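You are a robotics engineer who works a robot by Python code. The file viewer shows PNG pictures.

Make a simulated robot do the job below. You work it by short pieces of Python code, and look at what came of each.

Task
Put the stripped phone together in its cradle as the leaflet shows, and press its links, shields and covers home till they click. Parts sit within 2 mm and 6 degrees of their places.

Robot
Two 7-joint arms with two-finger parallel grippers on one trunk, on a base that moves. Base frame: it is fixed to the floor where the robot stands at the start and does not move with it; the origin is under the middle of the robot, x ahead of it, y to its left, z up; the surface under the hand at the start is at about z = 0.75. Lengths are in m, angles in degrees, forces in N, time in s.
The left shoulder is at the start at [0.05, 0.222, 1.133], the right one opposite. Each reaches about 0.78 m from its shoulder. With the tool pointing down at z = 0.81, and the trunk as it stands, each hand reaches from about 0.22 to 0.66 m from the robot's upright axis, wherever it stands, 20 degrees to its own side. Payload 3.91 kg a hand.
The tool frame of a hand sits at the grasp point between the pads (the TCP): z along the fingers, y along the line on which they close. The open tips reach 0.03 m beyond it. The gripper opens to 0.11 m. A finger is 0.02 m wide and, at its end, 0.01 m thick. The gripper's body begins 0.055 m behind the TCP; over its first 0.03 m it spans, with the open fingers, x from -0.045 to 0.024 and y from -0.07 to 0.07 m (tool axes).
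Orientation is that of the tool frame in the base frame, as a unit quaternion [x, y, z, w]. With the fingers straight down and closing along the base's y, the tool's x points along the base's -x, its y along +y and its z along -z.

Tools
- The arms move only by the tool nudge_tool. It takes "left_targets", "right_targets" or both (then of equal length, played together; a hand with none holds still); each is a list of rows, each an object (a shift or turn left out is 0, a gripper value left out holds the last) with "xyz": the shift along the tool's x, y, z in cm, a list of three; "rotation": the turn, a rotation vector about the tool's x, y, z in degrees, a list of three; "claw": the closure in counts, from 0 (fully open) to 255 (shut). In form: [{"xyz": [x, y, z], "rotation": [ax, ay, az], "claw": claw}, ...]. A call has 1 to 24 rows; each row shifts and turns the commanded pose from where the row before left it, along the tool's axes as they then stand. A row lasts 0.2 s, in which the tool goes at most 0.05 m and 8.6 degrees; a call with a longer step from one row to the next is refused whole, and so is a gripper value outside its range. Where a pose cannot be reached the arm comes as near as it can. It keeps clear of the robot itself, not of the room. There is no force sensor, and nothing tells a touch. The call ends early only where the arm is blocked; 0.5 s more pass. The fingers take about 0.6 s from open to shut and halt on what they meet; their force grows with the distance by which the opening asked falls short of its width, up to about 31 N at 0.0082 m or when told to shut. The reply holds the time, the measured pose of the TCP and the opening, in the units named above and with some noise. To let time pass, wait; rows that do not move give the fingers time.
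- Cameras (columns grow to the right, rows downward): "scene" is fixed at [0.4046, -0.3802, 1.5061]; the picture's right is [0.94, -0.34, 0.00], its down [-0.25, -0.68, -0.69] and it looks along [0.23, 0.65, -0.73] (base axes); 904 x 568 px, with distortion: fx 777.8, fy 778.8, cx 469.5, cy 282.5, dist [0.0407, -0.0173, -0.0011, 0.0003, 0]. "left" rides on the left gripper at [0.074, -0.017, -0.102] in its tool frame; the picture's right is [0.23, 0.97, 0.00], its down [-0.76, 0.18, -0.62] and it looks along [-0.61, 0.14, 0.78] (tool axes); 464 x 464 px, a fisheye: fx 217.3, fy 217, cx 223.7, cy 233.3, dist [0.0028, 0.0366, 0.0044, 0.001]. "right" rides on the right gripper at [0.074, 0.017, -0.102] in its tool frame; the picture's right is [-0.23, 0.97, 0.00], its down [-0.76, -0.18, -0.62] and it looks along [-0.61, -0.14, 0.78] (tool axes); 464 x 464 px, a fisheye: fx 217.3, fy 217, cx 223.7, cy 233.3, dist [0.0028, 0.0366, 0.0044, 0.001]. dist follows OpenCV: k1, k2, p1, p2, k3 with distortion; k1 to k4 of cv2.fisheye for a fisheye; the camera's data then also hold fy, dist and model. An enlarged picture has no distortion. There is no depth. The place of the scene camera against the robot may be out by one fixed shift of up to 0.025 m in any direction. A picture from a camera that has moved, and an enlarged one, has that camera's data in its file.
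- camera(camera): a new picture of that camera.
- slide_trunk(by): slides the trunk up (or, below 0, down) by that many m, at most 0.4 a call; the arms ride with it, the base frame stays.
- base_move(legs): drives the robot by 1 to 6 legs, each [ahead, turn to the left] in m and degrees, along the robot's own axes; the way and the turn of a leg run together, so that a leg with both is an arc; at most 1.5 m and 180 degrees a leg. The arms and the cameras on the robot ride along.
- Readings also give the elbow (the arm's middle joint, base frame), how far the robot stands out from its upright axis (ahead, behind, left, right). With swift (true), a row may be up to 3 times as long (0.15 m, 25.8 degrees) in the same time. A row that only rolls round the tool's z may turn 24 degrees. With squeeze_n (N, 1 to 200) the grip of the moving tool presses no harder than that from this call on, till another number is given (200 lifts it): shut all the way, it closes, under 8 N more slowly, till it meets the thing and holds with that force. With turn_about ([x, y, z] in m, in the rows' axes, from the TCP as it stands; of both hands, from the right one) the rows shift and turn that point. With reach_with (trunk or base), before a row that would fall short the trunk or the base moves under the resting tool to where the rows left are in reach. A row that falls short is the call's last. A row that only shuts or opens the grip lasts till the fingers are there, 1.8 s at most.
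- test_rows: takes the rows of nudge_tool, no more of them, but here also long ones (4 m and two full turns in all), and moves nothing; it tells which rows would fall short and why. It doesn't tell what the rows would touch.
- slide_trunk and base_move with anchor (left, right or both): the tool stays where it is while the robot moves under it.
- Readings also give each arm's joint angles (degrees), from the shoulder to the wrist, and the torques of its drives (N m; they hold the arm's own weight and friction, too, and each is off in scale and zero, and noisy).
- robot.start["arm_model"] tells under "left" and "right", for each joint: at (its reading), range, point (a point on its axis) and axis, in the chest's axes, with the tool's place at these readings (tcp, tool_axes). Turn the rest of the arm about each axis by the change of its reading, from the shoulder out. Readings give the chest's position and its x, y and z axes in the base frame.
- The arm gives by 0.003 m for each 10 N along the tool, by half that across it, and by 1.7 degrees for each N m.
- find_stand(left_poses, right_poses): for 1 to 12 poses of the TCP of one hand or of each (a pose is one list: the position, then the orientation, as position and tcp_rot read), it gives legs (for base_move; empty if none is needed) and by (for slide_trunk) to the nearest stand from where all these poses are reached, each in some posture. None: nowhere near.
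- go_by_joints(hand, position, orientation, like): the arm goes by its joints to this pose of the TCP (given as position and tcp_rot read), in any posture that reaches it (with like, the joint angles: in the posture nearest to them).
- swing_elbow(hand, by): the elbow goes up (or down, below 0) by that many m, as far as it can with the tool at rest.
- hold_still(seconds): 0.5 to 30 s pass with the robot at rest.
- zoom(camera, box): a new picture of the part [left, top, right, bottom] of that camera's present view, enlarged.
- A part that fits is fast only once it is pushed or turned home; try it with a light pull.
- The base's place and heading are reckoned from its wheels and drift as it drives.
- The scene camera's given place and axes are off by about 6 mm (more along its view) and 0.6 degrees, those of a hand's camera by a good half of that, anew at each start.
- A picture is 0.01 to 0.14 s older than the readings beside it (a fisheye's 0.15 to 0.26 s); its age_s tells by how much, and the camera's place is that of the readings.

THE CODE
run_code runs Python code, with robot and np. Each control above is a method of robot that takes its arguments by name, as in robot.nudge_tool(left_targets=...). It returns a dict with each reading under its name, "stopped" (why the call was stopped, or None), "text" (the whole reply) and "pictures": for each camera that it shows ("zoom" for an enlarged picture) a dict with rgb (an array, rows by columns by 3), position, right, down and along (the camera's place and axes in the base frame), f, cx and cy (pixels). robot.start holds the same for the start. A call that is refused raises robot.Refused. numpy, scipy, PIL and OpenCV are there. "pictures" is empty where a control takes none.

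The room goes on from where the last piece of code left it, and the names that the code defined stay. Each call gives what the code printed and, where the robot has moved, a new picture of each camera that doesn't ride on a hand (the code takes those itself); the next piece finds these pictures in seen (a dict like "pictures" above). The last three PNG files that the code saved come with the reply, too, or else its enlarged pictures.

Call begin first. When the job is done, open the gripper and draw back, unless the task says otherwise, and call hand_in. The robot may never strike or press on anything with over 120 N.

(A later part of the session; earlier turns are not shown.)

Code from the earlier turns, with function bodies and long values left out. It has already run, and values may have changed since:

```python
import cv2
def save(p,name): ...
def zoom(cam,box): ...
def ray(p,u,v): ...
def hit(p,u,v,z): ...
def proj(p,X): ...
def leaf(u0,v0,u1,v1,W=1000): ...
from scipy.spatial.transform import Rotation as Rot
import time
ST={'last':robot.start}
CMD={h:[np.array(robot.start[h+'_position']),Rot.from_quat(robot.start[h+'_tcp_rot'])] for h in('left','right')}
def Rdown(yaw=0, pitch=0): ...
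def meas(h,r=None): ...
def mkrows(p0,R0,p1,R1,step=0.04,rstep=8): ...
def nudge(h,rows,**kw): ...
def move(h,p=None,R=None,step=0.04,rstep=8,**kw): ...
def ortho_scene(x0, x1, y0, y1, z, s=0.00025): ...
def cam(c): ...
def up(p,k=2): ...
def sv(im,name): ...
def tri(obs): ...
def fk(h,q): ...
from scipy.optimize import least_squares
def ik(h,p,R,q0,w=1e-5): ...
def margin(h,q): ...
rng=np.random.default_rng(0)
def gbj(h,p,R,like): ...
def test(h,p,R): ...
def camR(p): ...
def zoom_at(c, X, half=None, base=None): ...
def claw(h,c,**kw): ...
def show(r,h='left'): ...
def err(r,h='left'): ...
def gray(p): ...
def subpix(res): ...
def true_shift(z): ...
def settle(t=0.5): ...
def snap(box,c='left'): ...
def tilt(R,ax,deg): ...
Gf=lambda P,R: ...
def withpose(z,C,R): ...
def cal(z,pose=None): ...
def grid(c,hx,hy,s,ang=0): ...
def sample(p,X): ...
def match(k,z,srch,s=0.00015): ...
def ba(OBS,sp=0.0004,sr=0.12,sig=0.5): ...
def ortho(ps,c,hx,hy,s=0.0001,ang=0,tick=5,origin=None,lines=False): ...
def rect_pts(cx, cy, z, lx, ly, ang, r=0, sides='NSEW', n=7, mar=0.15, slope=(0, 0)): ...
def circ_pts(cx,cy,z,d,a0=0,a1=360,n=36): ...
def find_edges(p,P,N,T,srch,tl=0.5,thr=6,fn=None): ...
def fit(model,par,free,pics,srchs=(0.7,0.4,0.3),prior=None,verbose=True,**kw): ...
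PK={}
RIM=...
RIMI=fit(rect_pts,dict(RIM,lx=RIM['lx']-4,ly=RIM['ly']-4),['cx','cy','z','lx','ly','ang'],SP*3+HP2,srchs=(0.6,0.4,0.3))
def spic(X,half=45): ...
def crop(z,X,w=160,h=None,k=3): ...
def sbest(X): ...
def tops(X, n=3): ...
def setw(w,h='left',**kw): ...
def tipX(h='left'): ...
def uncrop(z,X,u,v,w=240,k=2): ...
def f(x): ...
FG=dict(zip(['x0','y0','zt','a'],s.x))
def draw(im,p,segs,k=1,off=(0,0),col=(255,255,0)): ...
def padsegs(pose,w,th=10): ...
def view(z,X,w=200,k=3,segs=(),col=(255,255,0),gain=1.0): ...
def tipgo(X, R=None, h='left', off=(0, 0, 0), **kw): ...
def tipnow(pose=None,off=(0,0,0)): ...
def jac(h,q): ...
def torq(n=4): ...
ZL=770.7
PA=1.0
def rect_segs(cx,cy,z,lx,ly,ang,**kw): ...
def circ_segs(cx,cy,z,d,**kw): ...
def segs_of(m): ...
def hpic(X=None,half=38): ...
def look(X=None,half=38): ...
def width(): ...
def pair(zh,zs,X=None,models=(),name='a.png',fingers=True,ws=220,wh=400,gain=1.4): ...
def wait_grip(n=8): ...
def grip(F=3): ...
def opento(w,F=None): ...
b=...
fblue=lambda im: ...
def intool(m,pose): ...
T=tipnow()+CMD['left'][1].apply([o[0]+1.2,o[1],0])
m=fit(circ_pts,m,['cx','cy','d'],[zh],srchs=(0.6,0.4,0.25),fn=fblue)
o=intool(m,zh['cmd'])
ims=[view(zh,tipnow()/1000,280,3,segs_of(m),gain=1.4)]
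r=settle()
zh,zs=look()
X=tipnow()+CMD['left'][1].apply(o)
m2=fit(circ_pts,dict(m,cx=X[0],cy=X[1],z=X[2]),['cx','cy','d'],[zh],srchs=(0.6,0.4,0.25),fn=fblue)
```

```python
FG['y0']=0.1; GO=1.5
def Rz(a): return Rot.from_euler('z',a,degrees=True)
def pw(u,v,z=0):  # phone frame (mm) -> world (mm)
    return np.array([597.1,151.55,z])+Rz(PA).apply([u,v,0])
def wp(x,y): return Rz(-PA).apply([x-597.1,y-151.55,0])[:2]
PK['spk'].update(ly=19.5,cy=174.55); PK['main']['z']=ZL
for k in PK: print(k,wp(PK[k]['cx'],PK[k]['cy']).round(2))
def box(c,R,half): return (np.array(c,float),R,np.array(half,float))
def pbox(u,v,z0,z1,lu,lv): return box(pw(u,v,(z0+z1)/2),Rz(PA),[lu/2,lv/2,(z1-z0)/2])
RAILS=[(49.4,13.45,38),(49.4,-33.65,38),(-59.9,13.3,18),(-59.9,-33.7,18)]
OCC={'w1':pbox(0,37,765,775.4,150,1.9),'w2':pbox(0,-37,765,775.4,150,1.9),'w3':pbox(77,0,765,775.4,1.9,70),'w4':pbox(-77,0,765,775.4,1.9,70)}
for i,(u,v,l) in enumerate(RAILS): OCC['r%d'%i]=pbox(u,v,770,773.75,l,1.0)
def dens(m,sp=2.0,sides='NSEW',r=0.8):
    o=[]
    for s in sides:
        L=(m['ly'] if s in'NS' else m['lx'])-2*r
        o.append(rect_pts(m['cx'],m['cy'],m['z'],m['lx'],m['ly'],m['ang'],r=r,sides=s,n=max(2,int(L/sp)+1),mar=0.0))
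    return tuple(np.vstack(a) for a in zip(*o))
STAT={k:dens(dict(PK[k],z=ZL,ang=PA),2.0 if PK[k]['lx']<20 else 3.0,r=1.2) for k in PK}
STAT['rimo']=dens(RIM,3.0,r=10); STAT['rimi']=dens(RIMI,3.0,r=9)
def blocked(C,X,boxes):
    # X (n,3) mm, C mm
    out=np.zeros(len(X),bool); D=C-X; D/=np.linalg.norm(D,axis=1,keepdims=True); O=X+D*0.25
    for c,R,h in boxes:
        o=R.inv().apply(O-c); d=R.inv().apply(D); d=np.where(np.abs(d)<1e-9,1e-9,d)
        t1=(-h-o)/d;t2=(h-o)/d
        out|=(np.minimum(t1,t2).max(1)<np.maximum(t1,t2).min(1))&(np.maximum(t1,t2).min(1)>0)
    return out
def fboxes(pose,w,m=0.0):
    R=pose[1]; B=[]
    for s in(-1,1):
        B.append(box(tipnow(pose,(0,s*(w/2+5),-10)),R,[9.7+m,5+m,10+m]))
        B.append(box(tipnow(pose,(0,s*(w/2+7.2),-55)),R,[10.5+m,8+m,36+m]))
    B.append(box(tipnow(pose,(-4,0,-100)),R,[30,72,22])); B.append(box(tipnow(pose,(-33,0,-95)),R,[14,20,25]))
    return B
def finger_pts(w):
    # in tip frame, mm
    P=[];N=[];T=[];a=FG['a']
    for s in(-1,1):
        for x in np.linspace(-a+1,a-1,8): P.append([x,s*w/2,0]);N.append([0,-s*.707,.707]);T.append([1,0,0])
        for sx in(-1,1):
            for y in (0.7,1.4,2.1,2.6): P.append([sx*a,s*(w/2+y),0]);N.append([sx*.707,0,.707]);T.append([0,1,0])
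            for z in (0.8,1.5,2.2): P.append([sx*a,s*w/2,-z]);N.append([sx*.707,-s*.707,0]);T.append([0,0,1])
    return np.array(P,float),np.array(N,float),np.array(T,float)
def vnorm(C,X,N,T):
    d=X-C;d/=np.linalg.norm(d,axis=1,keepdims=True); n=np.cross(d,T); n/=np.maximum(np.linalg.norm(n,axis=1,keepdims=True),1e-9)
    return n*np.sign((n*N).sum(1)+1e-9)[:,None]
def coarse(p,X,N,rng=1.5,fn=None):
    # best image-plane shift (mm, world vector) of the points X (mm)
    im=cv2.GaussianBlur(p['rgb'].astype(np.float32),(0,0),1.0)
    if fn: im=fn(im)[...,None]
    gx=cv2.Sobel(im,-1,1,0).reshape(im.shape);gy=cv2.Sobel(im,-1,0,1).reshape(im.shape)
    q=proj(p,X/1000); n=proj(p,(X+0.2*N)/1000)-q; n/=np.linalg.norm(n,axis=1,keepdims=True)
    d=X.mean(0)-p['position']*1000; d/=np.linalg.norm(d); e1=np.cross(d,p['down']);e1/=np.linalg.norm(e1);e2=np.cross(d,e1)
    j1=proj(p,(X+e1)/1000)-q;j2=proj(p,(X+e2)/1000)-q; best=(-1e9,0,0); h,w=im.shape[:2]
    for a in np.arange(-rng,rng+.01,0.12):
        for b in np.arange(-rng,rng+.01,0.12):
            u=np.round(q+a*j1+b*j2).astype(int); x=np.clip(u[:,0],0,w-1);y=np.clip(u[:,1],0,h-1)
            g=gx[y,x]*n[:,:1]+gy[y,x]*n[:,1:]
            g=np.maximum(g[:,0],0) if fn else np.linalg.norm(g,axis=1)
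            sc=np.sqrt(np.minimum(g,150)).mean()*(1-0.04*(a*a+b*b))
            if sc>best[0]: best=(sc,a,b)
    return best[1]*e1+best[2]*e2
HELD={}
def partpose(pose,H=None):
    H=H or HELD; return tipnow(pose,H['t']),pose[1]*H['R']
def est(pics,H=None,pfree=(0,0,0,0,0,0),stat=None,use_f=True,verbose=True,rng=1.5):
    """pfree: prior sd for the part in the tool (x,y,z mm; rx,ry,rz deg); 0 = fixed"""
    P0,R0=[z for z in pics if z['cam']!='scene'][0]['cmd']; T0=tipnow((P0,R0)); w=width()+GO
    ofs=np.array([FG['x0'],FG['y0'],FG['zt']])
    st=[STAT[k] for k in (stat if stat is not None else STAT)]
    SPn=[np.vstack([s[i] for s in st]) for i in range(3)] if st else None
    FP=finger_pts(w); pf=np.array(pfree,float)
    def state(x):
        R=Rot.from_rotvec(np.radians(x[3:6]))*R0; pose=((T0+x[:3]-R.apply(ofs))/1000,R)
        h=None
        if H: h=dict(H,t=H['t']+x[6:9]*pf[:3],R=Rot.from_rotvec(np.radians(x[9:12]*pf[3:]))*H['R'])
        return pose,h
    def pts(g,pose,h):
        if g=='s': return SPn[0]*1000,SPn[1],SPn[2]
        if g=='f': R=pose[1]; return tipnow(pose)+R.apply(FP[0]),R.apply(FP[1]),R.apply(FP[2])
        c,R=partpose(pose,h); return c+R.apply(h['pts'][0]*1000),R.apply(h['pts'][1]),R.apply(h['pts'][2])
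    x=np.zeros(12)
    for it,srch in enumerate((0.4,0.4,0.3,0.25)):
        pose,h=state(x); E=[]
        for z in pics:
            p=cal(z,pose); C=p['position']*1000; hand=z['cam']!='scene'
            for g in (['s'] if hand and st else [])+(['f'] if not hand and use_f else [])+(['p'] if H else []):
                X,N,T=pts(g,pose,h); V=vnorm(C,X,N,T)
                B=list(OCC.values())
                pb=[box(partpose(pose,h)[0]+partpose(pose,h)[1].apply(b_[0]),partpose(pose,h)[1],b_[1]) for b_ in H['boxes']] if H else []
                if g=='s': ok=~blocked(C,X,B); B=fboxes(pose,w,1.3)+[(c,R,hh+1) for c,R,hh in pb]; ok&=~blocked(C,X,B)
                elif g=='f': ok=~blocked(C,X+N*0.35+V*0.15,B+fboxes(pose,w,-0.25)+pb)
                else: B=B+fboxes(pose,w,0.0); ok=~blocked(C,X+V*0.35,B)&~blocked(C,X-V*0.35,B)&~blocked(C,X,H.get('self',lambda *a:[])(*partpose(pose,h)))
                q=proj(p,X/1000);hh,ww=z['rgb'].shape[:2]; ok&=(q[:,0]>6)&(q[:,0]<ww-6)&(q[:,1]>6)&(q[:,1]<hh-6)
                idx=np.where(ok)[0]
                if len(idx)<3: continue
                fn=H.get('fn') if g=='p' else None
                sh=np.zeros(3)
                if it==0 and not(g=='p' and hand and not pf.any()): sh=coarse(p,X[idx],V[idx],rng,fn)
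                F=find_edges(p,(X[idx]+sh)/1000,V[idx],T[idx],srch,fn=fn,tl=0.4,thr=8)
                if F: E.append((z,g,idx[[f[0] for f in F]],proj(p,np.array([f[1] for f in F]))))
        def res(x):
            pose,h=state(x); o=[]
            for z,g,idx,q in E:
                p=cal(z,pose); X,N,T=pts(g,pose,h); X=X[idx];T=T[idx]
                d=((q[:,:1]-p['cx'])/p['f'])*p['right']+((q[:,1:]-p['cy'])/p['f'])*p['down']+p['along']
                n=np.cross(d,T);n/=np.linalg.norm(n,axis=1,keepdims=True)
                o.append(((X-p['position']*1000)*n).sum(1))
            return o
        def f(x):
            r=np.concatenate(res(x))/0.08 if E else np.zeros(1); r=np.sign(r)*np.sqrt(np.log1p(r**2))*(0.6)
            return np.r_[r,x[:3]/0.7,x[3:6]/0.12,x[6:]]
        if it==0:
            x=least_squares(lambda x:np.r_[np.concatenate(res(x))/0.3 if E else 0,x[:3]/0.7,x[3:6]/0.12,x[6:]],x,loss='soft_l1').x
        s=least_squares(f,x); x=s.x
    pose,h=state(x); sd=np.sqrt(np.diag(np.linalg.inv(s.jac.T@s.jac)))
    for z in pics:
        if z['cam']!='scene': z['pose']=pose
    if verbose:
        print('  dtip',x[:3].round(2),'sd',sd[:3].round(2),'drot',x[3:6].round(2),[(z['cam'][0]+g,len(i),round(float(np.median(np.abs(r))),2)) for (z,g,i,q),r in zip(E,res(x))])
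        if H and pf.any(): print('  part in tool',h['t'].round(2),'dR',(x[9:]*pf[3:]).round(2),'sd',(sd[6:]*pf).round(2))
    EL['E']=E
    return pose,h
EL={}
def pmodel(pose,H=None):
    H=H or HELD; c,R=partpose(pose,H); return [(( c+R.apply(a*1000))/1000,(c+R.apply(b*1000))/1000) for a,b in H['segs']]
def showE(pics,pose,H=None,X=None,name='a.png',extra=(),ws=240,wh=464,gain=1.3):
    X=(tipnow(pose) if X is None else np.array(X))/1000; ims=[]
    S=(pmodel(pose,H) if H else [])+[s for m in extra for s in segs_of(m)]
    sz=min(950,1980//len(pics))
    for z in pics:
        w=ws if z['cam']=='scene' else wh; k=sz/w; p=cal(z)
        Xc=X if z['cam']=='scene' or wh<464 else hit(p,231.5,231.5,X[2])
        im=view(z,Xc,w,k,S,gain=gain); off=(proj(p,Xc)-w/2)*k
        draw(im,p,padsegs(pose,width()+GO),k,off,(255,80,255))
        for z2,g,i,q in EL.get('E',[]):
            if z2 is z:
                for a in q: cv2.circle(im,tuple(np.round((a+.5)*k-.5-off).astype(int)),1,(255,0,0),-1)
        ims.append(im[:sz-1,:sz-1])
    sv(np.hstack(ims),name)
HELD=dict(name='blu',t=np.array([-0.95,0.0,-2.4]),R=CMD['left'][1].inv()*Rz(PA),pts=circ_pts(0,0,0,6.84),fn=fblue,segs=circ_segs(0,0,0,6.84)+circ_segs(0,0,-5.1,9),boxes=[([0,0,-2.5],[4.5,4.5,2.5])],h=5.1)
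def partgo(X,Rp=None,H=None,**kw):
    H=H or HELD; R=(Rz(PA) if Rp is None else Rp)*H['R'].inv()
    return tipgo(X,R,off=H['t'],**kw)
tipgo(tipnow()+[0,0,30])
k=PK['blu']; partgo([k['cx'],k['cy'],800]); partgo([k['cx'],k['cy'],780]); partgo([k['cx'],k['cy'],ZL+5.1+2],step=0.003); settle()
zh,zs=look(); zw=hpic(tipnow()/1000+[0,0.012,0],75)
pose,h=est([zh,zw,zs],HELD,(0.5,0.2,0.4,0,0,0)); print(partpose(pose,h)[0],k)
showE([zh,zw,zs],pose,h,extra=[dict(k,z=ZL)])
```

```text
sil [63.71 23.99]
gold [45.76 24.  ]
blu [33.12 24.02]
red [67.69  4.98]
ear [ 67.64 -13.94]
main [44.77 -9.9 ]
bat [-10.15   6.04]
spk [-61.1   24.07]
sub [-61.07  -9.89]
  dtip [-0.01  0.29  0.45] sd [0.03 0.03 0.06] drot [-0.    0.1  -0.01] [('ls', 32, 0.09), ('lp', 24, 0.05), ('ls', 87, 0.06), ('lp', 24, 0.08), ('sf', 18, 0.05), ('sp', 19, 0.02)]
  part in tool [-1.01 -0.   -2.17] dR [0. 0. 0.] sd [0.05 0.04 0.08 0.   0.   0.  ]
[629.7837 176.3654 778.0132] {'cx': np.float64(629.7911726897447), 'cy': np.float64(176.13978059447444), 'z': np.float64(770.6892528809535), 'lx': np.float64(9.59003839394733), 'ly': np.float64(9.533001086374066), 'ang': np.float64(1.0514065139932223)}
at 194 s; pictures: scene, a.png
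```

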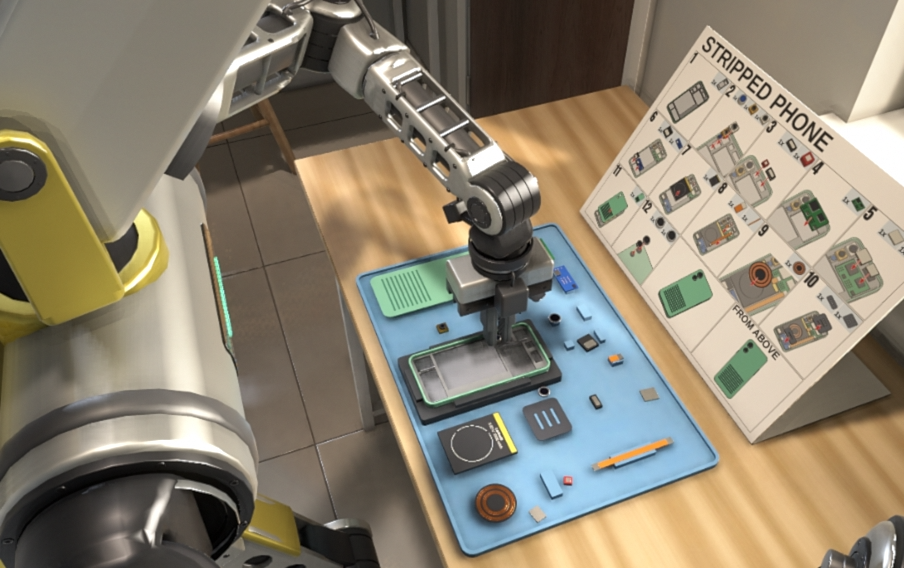

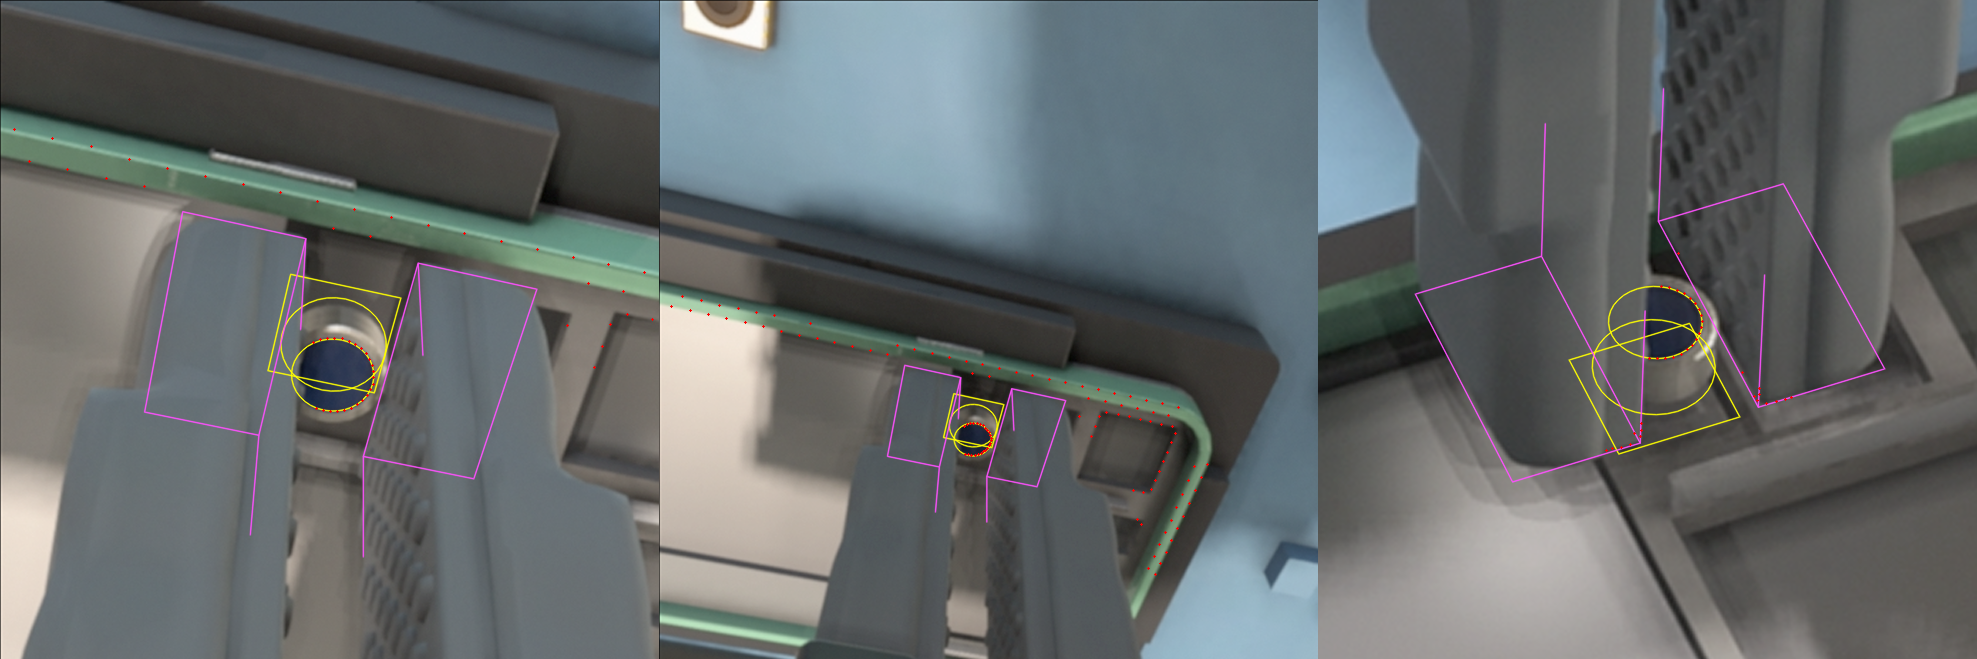

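```python
HELD=h
def look2(X=None,half=60,sh=(0,0,0)):
    X=tipnow()/1000 if X is None else np.array(X)/1000
    return [hpic(X+CMD['left'][1].apply([0.008,0,0])+np.array(sh)/1000,half),spic(X,75)]
def perr(pose,X,Rp=None,H=None):
    c,R=partpose(pose,H); Rp=Rz(PA) if Rp is None else Rp
    return c-np.array(X),np.degrees((R*Rp.inv()).as_rotvec())
COR={'t':np.zeros(3),'a':0.0}
def servo(X,Rp=None,tol=0.1,tolz=0.4,tola=0.3,n=5,back=2.0,pfree=(0,0,0,0,0,0),first_back=False,half=60,gain=0.9,**kw):
    global HELD
    X=np.array(X,float); Rp=Rz(PA) if Rp is None else Rp
    for i in range(n):
        Rc=Rz(COR['a'])*Rp
        if i>0 or first_back: partgo(X+COR['t']+[0,0,back],Rc,step=0.002)
        partgo(X+COR['t'],Rc,step=0.001); settle()
        pics=look2(half=half); pose,h=est(pics,HELD,pfree,**kw)
        if any(pfree): HELD=h
        e,a=perr(pose,X,Rp,h); print('err',e.round(2),a.round(2),'chest',ST['last']['chest position'][2])
        if np.abs(e[:2]).max()<tol and abs(e[2])<tolz and abs(a[2])<tola: break
        if i<n-1:
            if any(pfree):
                c0,R0=partpose(pics[0]['cmd'],h); c1,R1=partpose(pose,h); COR['t']=c0-c1; COR['a']=-np.degrees((R1*R0.inv()).as_rotvec())[2]; pfree=(0,)*6
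            else: COR['t']=COR['t']-gain*e; COR['a']-=gain*a[2]
    return pics,pose
COR['t']=np.array([0,-0.29,-0.45])
k=PK['blu']; TG=np.array([k['cx'],k['cy'],ZL+5.1+0.6])
pics,pose=servo(TG)
showE(pics,pose,HELD,extra=[dict(k,z=ZL)])
```

```text
dtip [ 0.15 -0.67  0.64] sd [0.03 0.03 0.05] drot [ 0.05  0.13 -0.01] [('ls', 98, 0.06), ('lp', 24, 0.04), ('sf', 17, 0.12), ('sp', 18, 0.03)]
err [ 0.16 -0.96  0.19] [ 0.05  0.13 -0.01] chest 1.1348
  dtip [-0.25  0.11  0.31] sd [0.04 0.03 0.05] drot [ 0.03  0.17 -0.03] [('ls', 85, 0.06), ('lp', 24, 0.03), ('sf', 18, 0.15), ('sp', 18, 0.04)]
err [-0.38  0.69 -0.3 ] [ 0.03  0.17 -0.01] chest 1.1348
  dtip [ 0.41  0.27 -0.06] sd [0.04 0.03 0.05] drot [ 0.02  0.15 -0.02] [('ls', 82, 0.06), ('lp', 24, 0.03), ('sf', 18, 0.12), ('sp', 18, 0.04)]
err [ 0.61  0.22 -0.41] [0.02 0.15 0.01] chest 1.1348
  dtip [ 0.49 -0.65 -0.1 ] sd [0.03 0.03 0.05] drot [ 0.06  0.06 -0.  ] [('ls', 98, 0.06), ('lp', 24, 0.03), ('sf', 18, 0.16), ('sp', 18, 0.03)]
err [ 0.15 -0.9  -0.08] [0.06 0.06 0.02] chest 1.1348
  dtip [0.04 0.04 0.27] sd [0.03 0.03 0.05] drot [ 0.04  0.14 -0.01] [('ls', 86, 0.06), ('lp', 24, 0.03), ('sf', 17, 0.12), ('sp', 18, 0.03)]
err [-0.43  0.61  0.36] [ 0.04  0.14 -0.01] chest 1.1348
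at 203 s; pictures: scene, a.png
```

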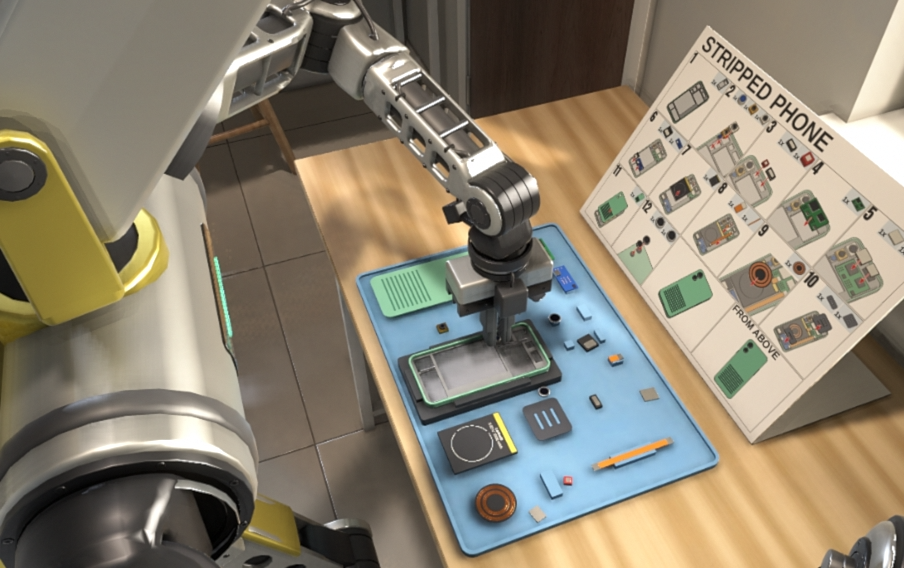

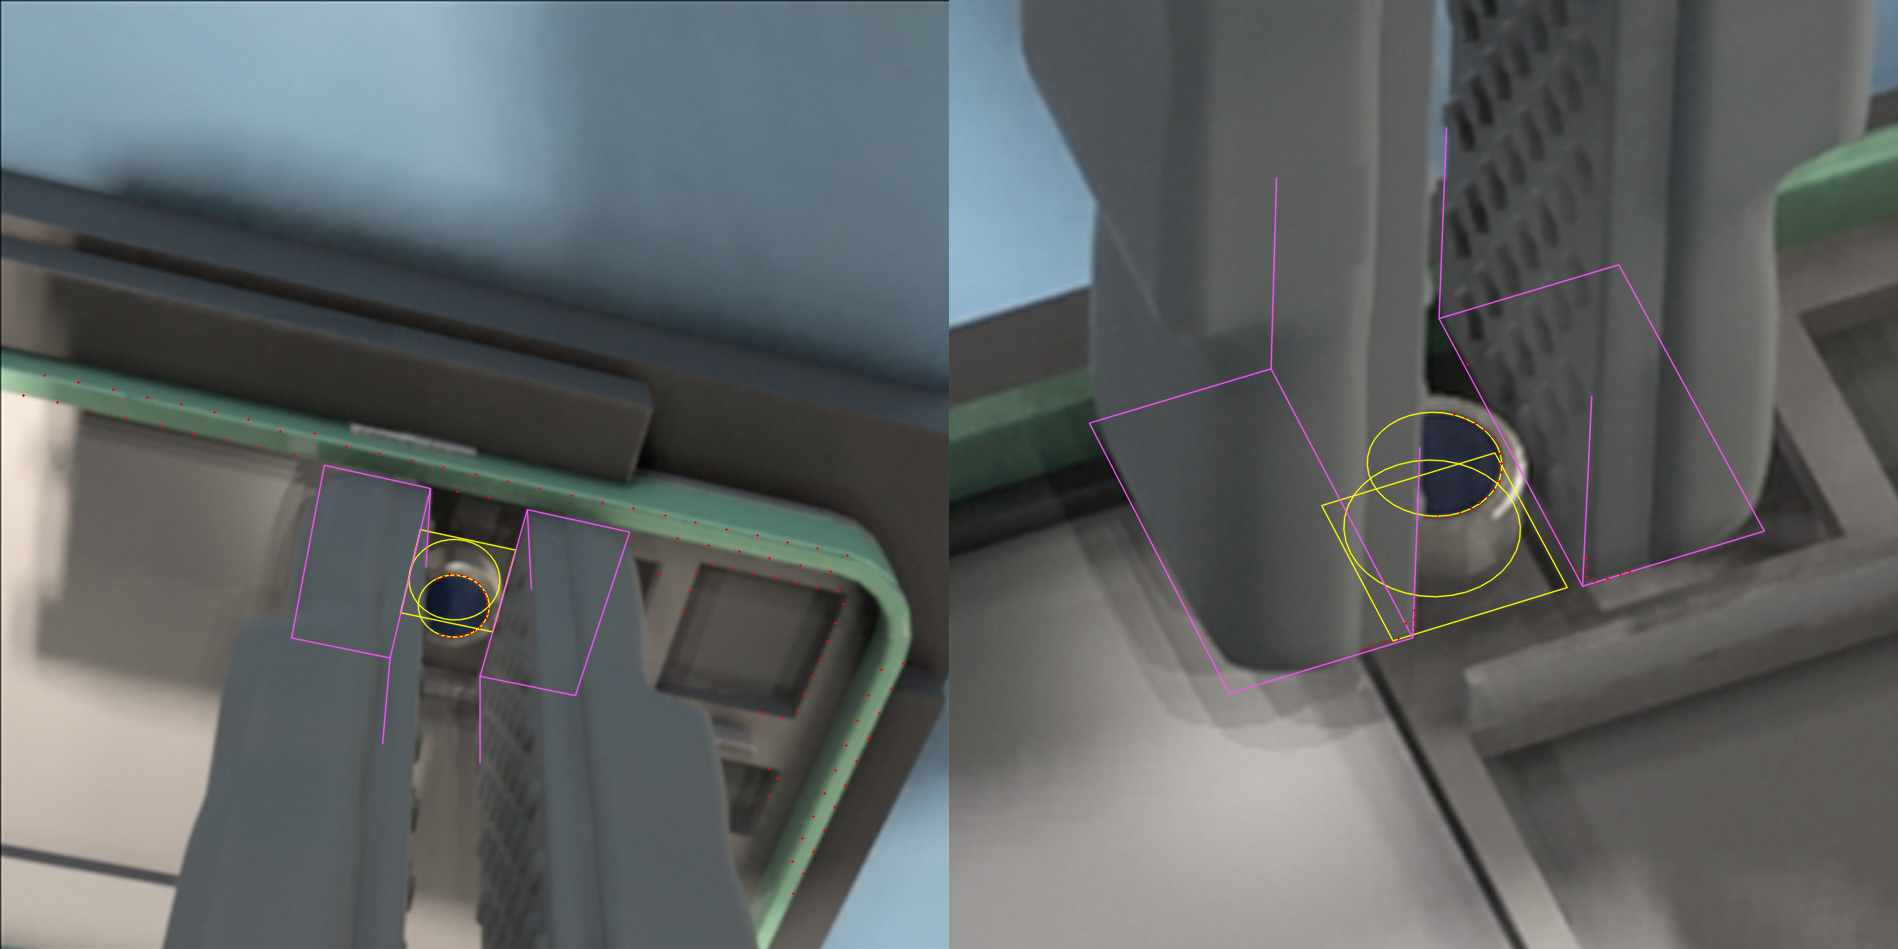

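```python
partgo(TG+[0,0,8]); settle()
P0=CMD['left'][0].copy(); print(P0*1000)
for ax in range(3):
    last=np.array(settle()['left_position'])
    for v in list(np.arange(0.1,3.01,0.1))+list(np.arange(2.9,-0.01,-0.1)):
        d=np.zeros(3);d[ax]=v/1000
        r=move('left',P0+d); p=np.array(r['left_position'])
        if np.linalg.norm(p-last)>0.0004: print(ax,round(v,1),round((P0+d)[ax]*1000,2),r['left_joint angles'],r['time_s'])
        last=p
    print()
```

```text
[629.6734 177.3221 812.8082]
0 0.4 630.07 [78.6, 46.8, -102.3, 111.8, 74.7, -74.3, -21.0] 206.2
0 1.0 630.67 [78.6, 46.7, -102.2, 111.6, 74.7, -74.3, -21.1] 208.1
0 1.7 631.37 [78.6, 46.5, -102.2, 111.4, 74.8, -74.4, -21.2] 210.4
0 2.8 632.47 [78.7, 46.4, -102.1, 111.2, 75.0, -74.5, -21.3] 215.0
0 2.6 632.27 [78.7, 46.6, -102.1, 111.4, 74.9, -74.5, -21.2] 215.8
0 1.9 631.57 [78.6, 46.7, -102.2, 111.5, 74.8, -74.4, -21.1] 218.2
0 1.8 631.47 [78.7, 46.6, -102.1, 111.5, 74.8, -74.4, -21.1] 218.5
0 1.2 630.87 [78.7, 46.7, -102.1, 111.7, 74.7, -74.4, -21.0] 220.4
0 0.1 629.77 [78.6, 46.9, -102.2, 111.9, 74.6, -74.5, -20.9] 223.8
0 -0.0 629.67 [78.6, 46.8, -102.2, 112.0, 74.6, -74.5, -20.8] 224.2

1 0.3 177.62 [78.6, 46.9, -102.1, 111.9, 74.7, -74.5, -20.9] 225.8
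1 1.0 178.32 [78.6, 47.0, -102.1, 111.9, 74.7, -74.4, -21.1] 228.1
1 1.5 178.82 [78.6, 47.2, -102.2, 112.1, 74.6, -74.4, -21.0] 229.8
1 2.3 179.62 [78.6, 47.2, -102.1, 111.9, 74.7, -74.4, -21.2] 232.6
1 2.9 180.22 [78.6, 47.5, -102.2, 112.1, 74.6, -74.4, -21.3] 234.7
1 3.0 180.32 [78.6, 47.3, -102.1, 112.0, 74.6, -74.4, -21.2] 235.0
1 2.9 180.22 [78.5, 47.3, -102.1, 112.0, 74.6, -74.4, -21.2] 235.3
1 2.3 179.62 [78.5, 47.2, -102.1, 112.1, 74.6, -74.5, -21.1] 237.4
1 1.5 178.82 [78.5, 47.1, -102.1, 111.9, 74.7, -74.5, -21.2] 240.0
1 1.1 178.42 [78.5, 46.9, -102.1, 111.9, 74.6, -74.5, -21.0] 241.3
1 0.4 177.72 [78.5, 46.8, -102.0, 112.0, 74.6, -74.5, -20.8] 243.7

2 0.7 813.51 [78.6, 46.8, -102.0, 112.1, 74.7, -74.7, -20.8] 247.7
2 1.7 814.51 [78.7, 46.9, -101.9, 112.1, 74.8, -74.8, -20.8] 251.0
2 2.4 815.21 [78.6, 46.9, -101.9, 112.1, 74.8, -74.8, -20.8] 257.0
2 1.2 814.01 [78.5, 46.9, -101.9, 112.1, 74.6, -74.7, -20.8] 260.8
2 0.5 813.31 [78.4, 46.9, -102.0, 111.9, 74.6, -74.6, -21.0] 263.3
2 0.4 813.21 [78.5, 46.9, -101.9, 112.0, 74.6, -74.6, -20.9] 263.6
2 0.3 813.11 [78.5, 46.9, -101.9, 112.0, 74.6, -74.6, -20.9] 263.9
2 0.1 812.91 [78.4, 46.8, -102.0, 111.9, 74.5, -74.6, -20.9] 264.6
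at 265 s; pictures: scene
```

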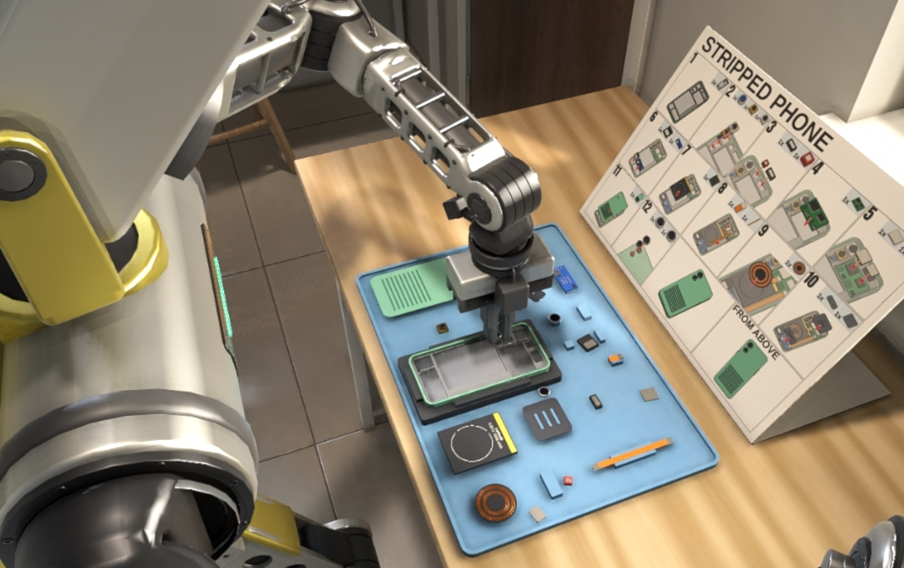

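```python
MAP=[]
def truth(verbose=False):
    pics=look2(); pose,h=est(pics,HELD,verbose=verbose)
    return pose
R0=CMD['left'][1]
t=time.time()
for ax in range(3):
    last=np.zeros(3)
    for v in np.arange(0,4.01,0.1):
        d=np.zeros(3);d[ax]=v/1000
        r=move('left',P0+d); p=np.array(r['left_position'])
        if np.linalg.norm(p-last)>0.0003:
            p=np.array(settle()['left_position'])
            pose=truth(); MAP.append((P0+d,pose))
            print(ax,round(v,1),(tipnow(pose)-tipnow((P0,R0))).round(2),np.degrees((pose[1]*R0.inv()).as_rotvec()).round(2),ST['last']['left_joint angles'],ST['last']['chest position'][2])
        last=p
    print(time.time()-t)
```

```text
0 0.0 [ 0.04 -0.15 -0.64] [ 0.05  0.18 -0.02] [78.4, 46.8, -102.0, 111.9, 74.5, -74.5, -20.9] 1.1348
0 0.5 [ 1.   -0.49 -0.62] [ 0.05  0.15 -0.01] [78.4, 46.7, -101.9, 111.7, 74.6, -74.6, -21.0] 1.1348
0 0.9 [ 1.02 -0.41  0.37] [0.06 0.14 0.  ] [78.5, 46.7, -101.8, 111.7, 74.7, -74.7, -21.0] 1.1348
0 1.4 [ 1.92 -0.86  0.35] [ 0.05  0.12 -0.  ] [78.5, 46.6, -101.8, 111.5, 74.8, -74.7, -21.1] 1.1348
0 2.4 [ 2.72 -0.39 -0.11] [0.04 0.11 0.01] [78.4, 46.6, -101.8, 111.3, 74.8, -74.6, -21.3] 1.1348
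0 3.4 [ 3.69 -0.73 -0.12] [0.02 0.14 0.  ] [78.4, 46.4, -101.7, 111.1, 74.8, -74.6, -21.4] 1.1348
0 3.9 [ 3.99  0.37 -0.08] [0.02 0.12 0.02] [78.4, 46.6, -101.7, 111.0, 74.9, -74.6, -21.6] 1.1348
74.59131526947021
1 0.0 [ 0.42 -0.5  -0.17] [0.06 0.15 0.  ] [78.3, 46.7, -101.8, 111.8, 74.5, -74.7, -20.9] 1.1348
1 0.5 [ 0.83  0.4  -0.17] [0.04 0.12 0.01] [78.3, 46.9, -101.8, 111.8, 74.6, -74.6, -21.1] 1.1348
1 0.7 [-0.17  0.77 -0.19] [ 0.05  0.15 -0.  ] [78.3, 47.0, -101.8, 112.0, 74.5, -74.7, -21.0] 1.1348
1 1.8 [ 0.24  1.72 -0.15] [ 0.04  0.17 -0.01] [78.3, 47.2, -101.8, 111.9, 74.5, -74.6, -21.2] 1.1348
1 2.6 [ 0.56  2.67 -0.19] [0.02 0.14 0.  ] [78.3, 47.3, -101.8, 111.9, 74.6, -74.6, -21.4] 1.1348
1 3.4 [-0.43  3.   -0.26] [ 0.05  0.15 -0.06] [78.3, 47.4, -101.8, 112.1, 74.5, -74.6, -21.3] 1.1348
1 3.7 [ 0.01  4.09 -0.37] [-0.01  0.05 -0.22] [78.3, 47.6, -101.8, 112.1, 74.5, -74.6, -21.5] 1.1348
157.91664457321167
2 0.0 [-0.29  0.22 -0.22] [ 0.06  0.17 -0.02] [78.2, 47.0, -101.7, 112.0, 74.4, -74.7, -20.9] 1.1348
2 0.6 [-0.22  0.28  0.82] [ 0.06  0.15 -0.01] [78.3, 47.0, -101.6, 112.1, 74.6, -74.8, -20.9] 1.1348
2 1.2 [ 0.71 -0.1   0.81] [ 0.06  0.14 -0.  ] [78.3, 46.9, -101.6, 111.9, 74.6, -74.8, -21.0] 1.1348
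2 1.6 [ 0.72 -0.03  1.82] [0.06 0.15 0.  ] [78.4, 46.9, -101.5, 112.0, 74.7, -75.0, -21.0] 1.1348
2 1.9 [-0.27  0.34  1.77] [ 0.06  0.18 -0.02] [78.4, 47.1, -101.5, 112.2, 74.6, -75.0, -21.0] 1.1348
2 2.7 [-0.21  0.34  2.81] [ 0.06  0.18 -0.01] [78.5, 47.1, -101.5, 112.3, 74.8, -75.1, -21.0] 1.1348
2 3.7 [-0.22  0.35  3.83] [ 0.07  0.18 -0.03] [78.6, 47.1, -101.4, 112.4, 74.9, -75.2, -21.0] 1.1348
246.52640199661255
at 316 s; pictures: scene, 862_zoom.png, 874_zoom.png, 875_zoom.png
```

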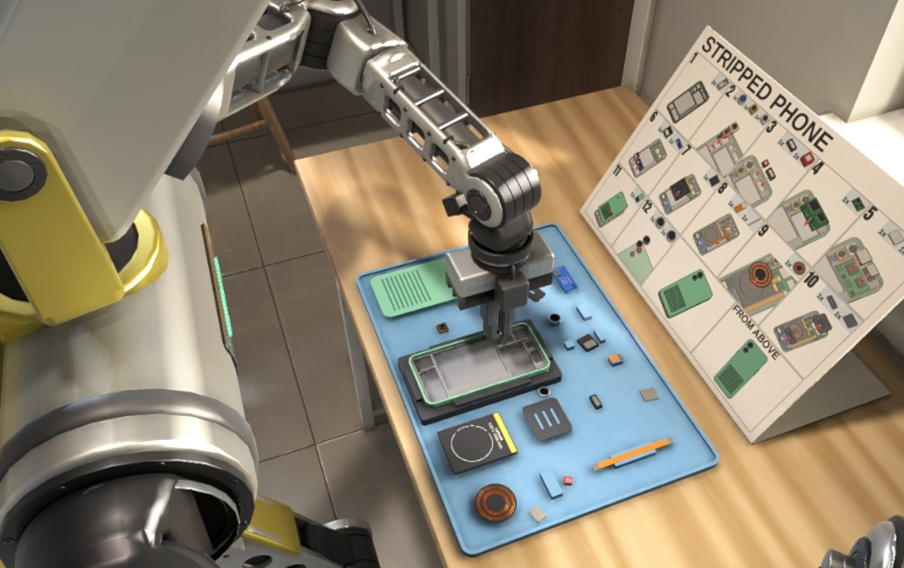

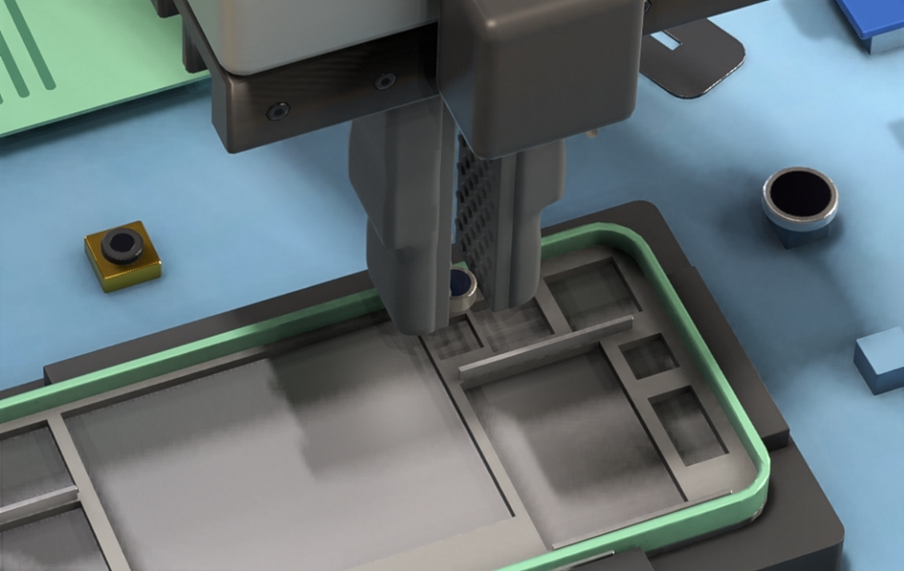

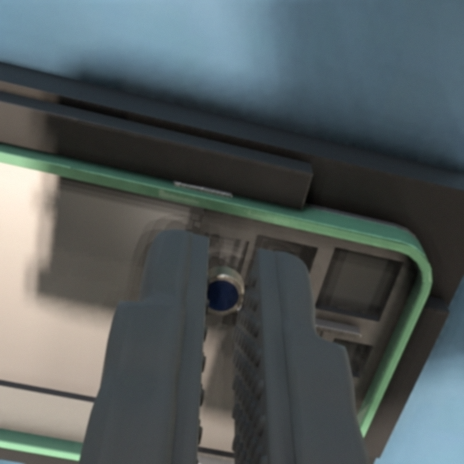

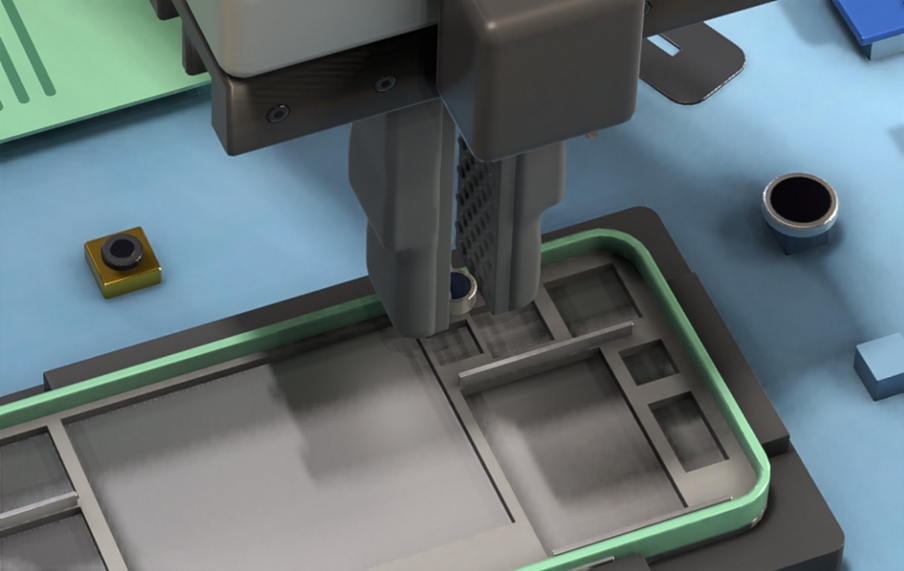

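```python
move('left',P0); settle(); pose0=truth()
for ax in 'xyz':
    for v in ((0.1,0.2,0.3,0.45,0.6,0.8) if ax!='z' else (0.15,0.3,0.6)):
        move('left',P0,tilt(R0,ax,v)); r=settle(); pose=truth()
        print(ax,v,(tipnow(pose)-tipnow(pose0)).round(2),'want',(tipnow()-tipnow((P0,R0))).round(2),np.degrees((pose[1]*pose0[1].inv()).as_rotvec()).round(2),r['left_joint angles'])
move('left',P0,R0)
sv(np.zeros((8,8,3),np.uint8),'a.png')
```

```text
x 0.1 [0.03 0.08 0.04] want [ 0.    0.05 -0.  ] [ 0.16  0.   -0.02] [78.1, 46.9, -101.6, 111.8, 74.5, -74.8, -21.1]
x 0.2 [0.   0.07 0.06] want [ 0.    0.11 -0.  ] [ 0.26 -0.02 -0.02] [78.1, 46.9, -101.6, 111.8, 74.5, -74.8, -21.1]
x 0.3 [-0.01  0.02  0.07] want [ 0.    0.16 -0.  ] [ 0.38 -0.04 -0.04] [78.1, 46.9, -101.6, 111.8, 74.5, -74.8, -21.1]
x 0.45 [-0.02  0.03  0.12] want [ 0.    0.24 -0.  ] [ 0.49 -0.06 -0.03] [78.1, 46.9, -101.6, 111.8, 74.5, -74.8, -21.1]
x 0.6 [0.03 0.07 0.02] want [ 0.    0.32 -0.  ] [ 0.61 -0.08 -0.05] [78.2, 46.6, -101.7, 111.9, 74.1, -75.1, -20.6]
x 0.8 [0.   0.03 0.11] want [0.   0.43 0.  ] [ 0.87 -0.16 -0.05] [78.2, 46.6, -101.7, 111.9, 74.1, -75.1, -20.6]
y 0.1 [0.06 0.12 0.01] want [-0.05  0.   -0.  ] [-0.    0.07  0.  ] [78.1, 46.9, -101.5, 111.8, 74.4, -74.8, -21.1]
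y 0.2 [0.04 0.07 0.05] want [-0.11  0.   -0.  ] [-0.01  0.08 -0.01] [78.1, 46.9, -101.5, 111.8, 74.4, -74.8, -21.1]
y 0.3 [0.06 0.06 0.05] want [-0.16  0.   -0.  ] [-0.01  0.12 -0.03] [78.1, 46.9, -101.5, 111.8, 74.4, -74.8, -21.1]
y 0.45 [-0.01 -0.03  0.13] want [-0.24  0.    0.  ] [ 0.06  0.45 -0.01] [78.0, 46.9, -101.3, 111.3, 75.4, -74.8, -21.8]
y 0.6 [0.02 0.03 0.1 ] want [-0.32  0.    0.  ] [ 0.06  0.56 -0.03] [78.0, 46.9, -101.3, 111.3, 75.3, -74.8, -21.8]
y 0.8 [-0.93  0.39  0.08] want [-0.43  0.    0.  ] [ 0.08  0.64 -0.04] [78.0, 47.0, -101.4, 111.5, 75.3, -74.8, -21.7]
z 0.15 [ 0.05  0.11 -0.03] want [0. 0. 0.] [-0.01 -0.01  0.06] [78.1, 46.9, -101.5, 111.8, 74.4, -74.8, -21.1]
z 0.3 [ 0.1  -0.01  0.12] want [0. 0. 0.] [ 0.06 -0.02  0.44] [78.0, 46.9, -101.4, 111.8, 74.4, -74.8, -20.6]
z 0.6 [-0.51 -0.36  0.16] want [0. 0. 0.] [ 0.01 -0.01  0.54] [78.0, 46.9, -101.4, 112.0, 74.4, -74.9, -20.4]
at 331 s; pictures: scene, a.png
```

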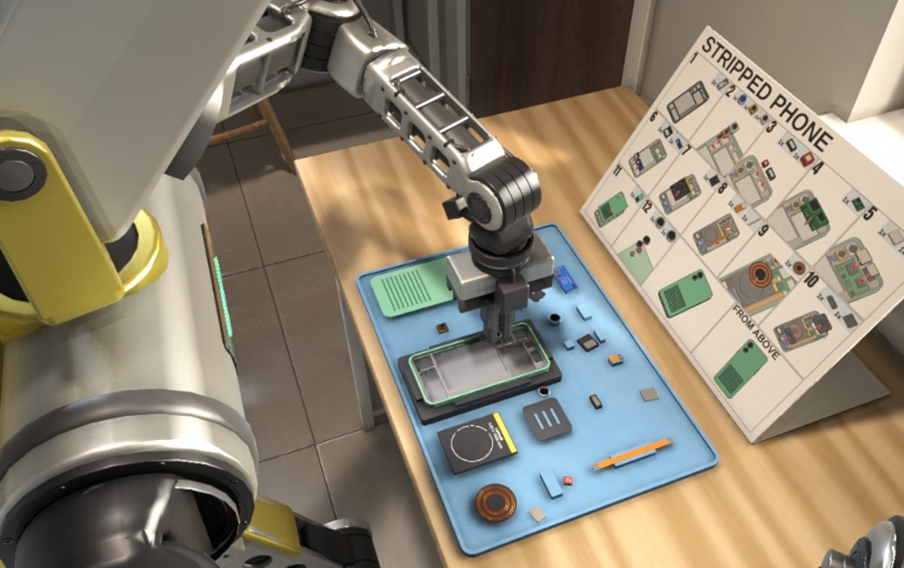

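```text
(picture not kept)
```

```python
LA=Rz(-20.4)
def lat(pose): return LA.inv().apply(tipnow(pose)-tipnow((P0,R0)))
def rep(tag):
    r=settle(); pose=truth(); print(tag,lat(pose).round(2),np.degrees((pose[1]*R0.inv()).as_rotvec()).round(2),r['left_joint angles'],r['chest position'],r['time_s'])
rep('start')
for i in range(3): move('left',P0+[0,0,0.002]);move('left',P0);rep('up2')
for i in range(2): robot.hold_still(seconds=20);rep('wait')
for i in range(3): move('left',P0+[0,0,0.015]);move('left',P0);rep('up15')
for i in range(2): move('left',P0+[0.005,0,0]);move('left',P0);rep('x5')
for i in range(2): move('left',P0+[0,0.005,0]);move('left',P0);rep('y5')
for i in range(3): nudge('left',[{'xyz':[0,0,0]}]*24);rep('zeros')
sv(np.zeros((8,8,3),np.uint8),'a.png')
```

```text
start [ 0.1  -0.28 -0.12] [ 0.06  0.14 -0.02] [78.0, 46.9, -101.4, 112.0, 74.4, -74.9, -20.9] [0.2461, 0.0008, 1.1348] 331.2
up2 [ 0.15 -0.25 -0.41] [ 0.07  0.16 -0.02] [78.1, 46.9, -101.5, 112.0, 74.5, -74.8, -20.9] [0.2457, 0.0004, 1.1322] 332.8
up2 [ 0.1  -0.33 -0.08] [ 0.08  0.14 -0.01] [77.8, 46.7, -102.0, 111.6, 74.0, -74.2, -20.9] [0.2465, 0.0013, 1.1375] 334.6
up2 [ 0.17 -0.27 -0.41] [ 0.06  0.15 -0.01] [77.7, 46.6, -101.9, 111.5, 74.0, -74.2, -20.9] [0.2465, 0.0013, 1.1375] 336.1
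wait [ 0.21 -0.26 -0.38] [ 0.08  0.13 -0.01] [77.7, 46.7, -101.9, 111.5, 74.0, -74.2, -20.9] [0.2465, 0.0013, 1.1375] 356.6
wait [ 0.21 -0.26 -0.36] [ 0.07  0.14 -0.  ] [77.7, 46.7, -101.9, 111.5, 74.0, -74.2, -20.9] [0.2465, 0.0013, 1.1375] 377.1
up15 [ 0.32 -0.15 -0.4 ] [ 0.06  0.15 -0.01] [77.4, 46.7, -101.6, 111.5, 73.9, -74.4, -21.0] [0.2465, 0.0013, 1.1375] 378.7
up15 [ 0.06 -0.29 -0.45] [ 0.05  0.18 -0.02] [77.1, 46.7, -101.2, 111.5, 73.7, -74.6, -21.1] [0.2465, 0.0013, 1.1375] 380.5
up15 [0.26 0.04 0.02] [ 0.05  0.13 -0.  ] [78.2, 46.7, -102.2, 111.7, 74.3, -74.2, -20.9] [0.2457, -0.0002, 1.1359] 382.3
x5 [ 0.21 -0.03 -0.18] [0.06 0.14 0.01] [78.1, 46.7, -102.1, 111.7, 74.2, -74.3, -20.9] [0.2458, -0.0003, 1.1359] 383.8
x5 [ 0.22 -0.15 -0.22] [ 0.07  0.12 -0.  ] [78.0, 46.7, -102.0, 111.6, 74.2, -74.3, -20.9] [0.2458, -0.0003, 1.1359] 385.3
y5 [-0.5  -0.38  0.13] [ 0.05  0.16 -0.01] [77.9, 46.8, -101.9, 111.8, 74.1, -74.4, -20.8] [0.2457, -0.0002, 1.1359] 386.9
y5 [-0.03 -0.08  0.07] [ 0.06  0.18 -0.02] [77.8, 46.8, -101.8, 111.7, 74.1, -74.5, -20.9] [0.2457, -0.0002, 1.1359] 388.5
zeros [-0.04 -0.03  0.11] [ 0.06  0.15 -0.01] [77.8, 46.8, -101.8, 111.7, 74.1, -74.5, -20.9] [0.2457, -0.0003, 1.1359] 393.9
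zeros [-0.03 -0.03  0.1 ] [ 0.06  0.18 -0.02] [77.8, 46.8, -101.8, 111.7, 74.1, -74.5, -20.9] [0.2457, -0.0003, 1.1359] 399.3
zeros [-0.03 -0.02  0.09] [ 0.05  0.16 -0.01] [77.8, 46.8, -101.8, 111.7, 74.1, -74.5, -20.9] [0.2457, -0.0003, 1.1359] 404.7
at 405 s; pictures: scene, a.png
```

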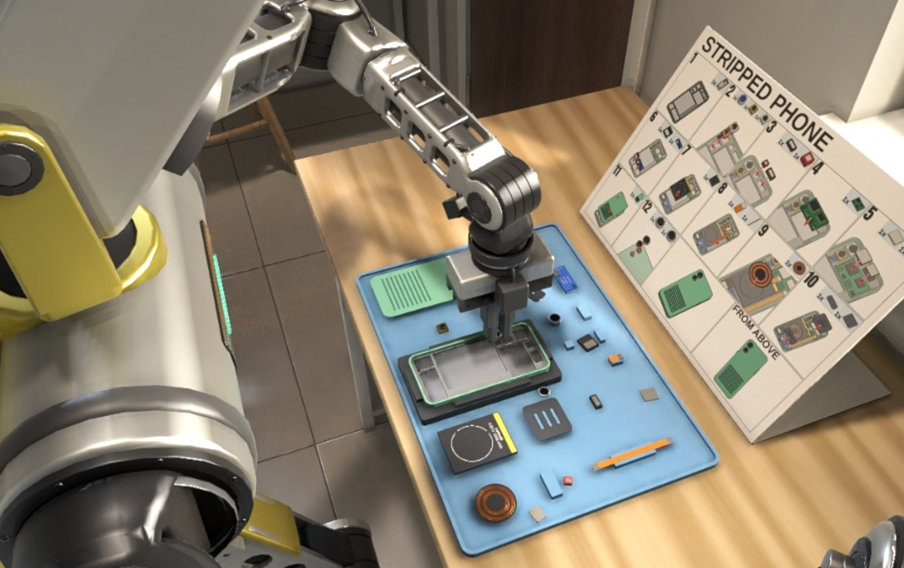

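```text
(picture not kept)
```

```python
DT=[np.array([0.1,-0.1,0.0])]
def servo(X,Rp=None,tol=0.15,tolz=0.7,tola=0.5,n=10,up=5.0,side=(-4,-3,0),pfree=(0,0,0,0,0,0),half=60,first_trip=False,**kw):
    global HELD
    X=np.array(X,float); Rp=Rz(PA) if Rp is None else Rp; D=[COR['t']*-1.0]; A=[-COR['a']]
    for i in range(n):
        COR['t']=-np.mean(D[-6:],0); COR['a']=-np.mean(A[-6:])
        Rc=Rz(COR['a'])*Rp; Xc=X+COR['t']
        if i>0 or first_trip:
            tipgo(tipnow()+[0,0,up],step=0.004); partgo(Xc+[0,0,up]+np.array(side)*rng.uniform(0.8,1.3),Rc); partgo(Xc+[0,0,up],Rc)
        partgo(Xc,Rc,step=0.002); settle()
        pics=look2(half=half); pose,h=est(pics,HELD,pfree,verbose=(i==0),**kw)
        if any(pfree): HELD=h; pfree=(0,)*6
        e,a=perr(pose,X,Rp,h); print(i,'err',e.round(2),a.round(2))
        c0,R0_=partpose(pics[0]['cmd'],h); c1,R1=partpose(pose,h); D.append(c1-c0); A.append(np.degrees((R1*R0_.inv()).as_rotvec())[2])
        if np.abs(e[:2]).max()<tol and abs(e[2])<tolz and abs(a[2])<tola: break
    return pics,pose
COR['t']=np.array([-0.1,0.1,0.0]);COR['a']=0.0
partgo(TG+[0,0,5])
pics,pose=servo(TG+[0,0,0.3])
showE(pics,pose,HELD,extra=[dict(k,z=ZL)])
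```

```text
dtip [ 0.49 -0.56 -0.29] sd [0.03 0.03 0.05] drot [ 0.04  0.13 -0.01] [('ls', 93, 0.06), ('lp', 24, 0.03), ('sf', 18, 0.07), ('sp', 18, 0.02)]
0 err [ 0.39 -0.46 -0.29] [ 0.04  0.13 -0.01]
1 err [-0.23  0.06 -0.16] [ 0.03  0.16 -0.01]
2 err [ 0.23  0.46 -0.49] [ 0.    0.03 -0.19]
3 err [-0.14 -0.55  0.02] [0.06 0.12 0.01]
4 err [-0.47 -0.48 -0.22] [0.05 0.14 0.02]
5 err [ 0.44  0.11 -0.59] [0.03 0.11 0.02]
6 err [ 0.01  0.26 -0.39] [0.03 0.13 0.01]
7 err [-0.22 -0.38  0.07] [0.05 0.14 0.02]
8 err [-0.53  0.14 -0.34] [0.03 0.15 0.01]
9 err [-0.4   0.25 -0.49] [0.03 0.15 0.01]
at 436 s; pictures: scene, a.png
```

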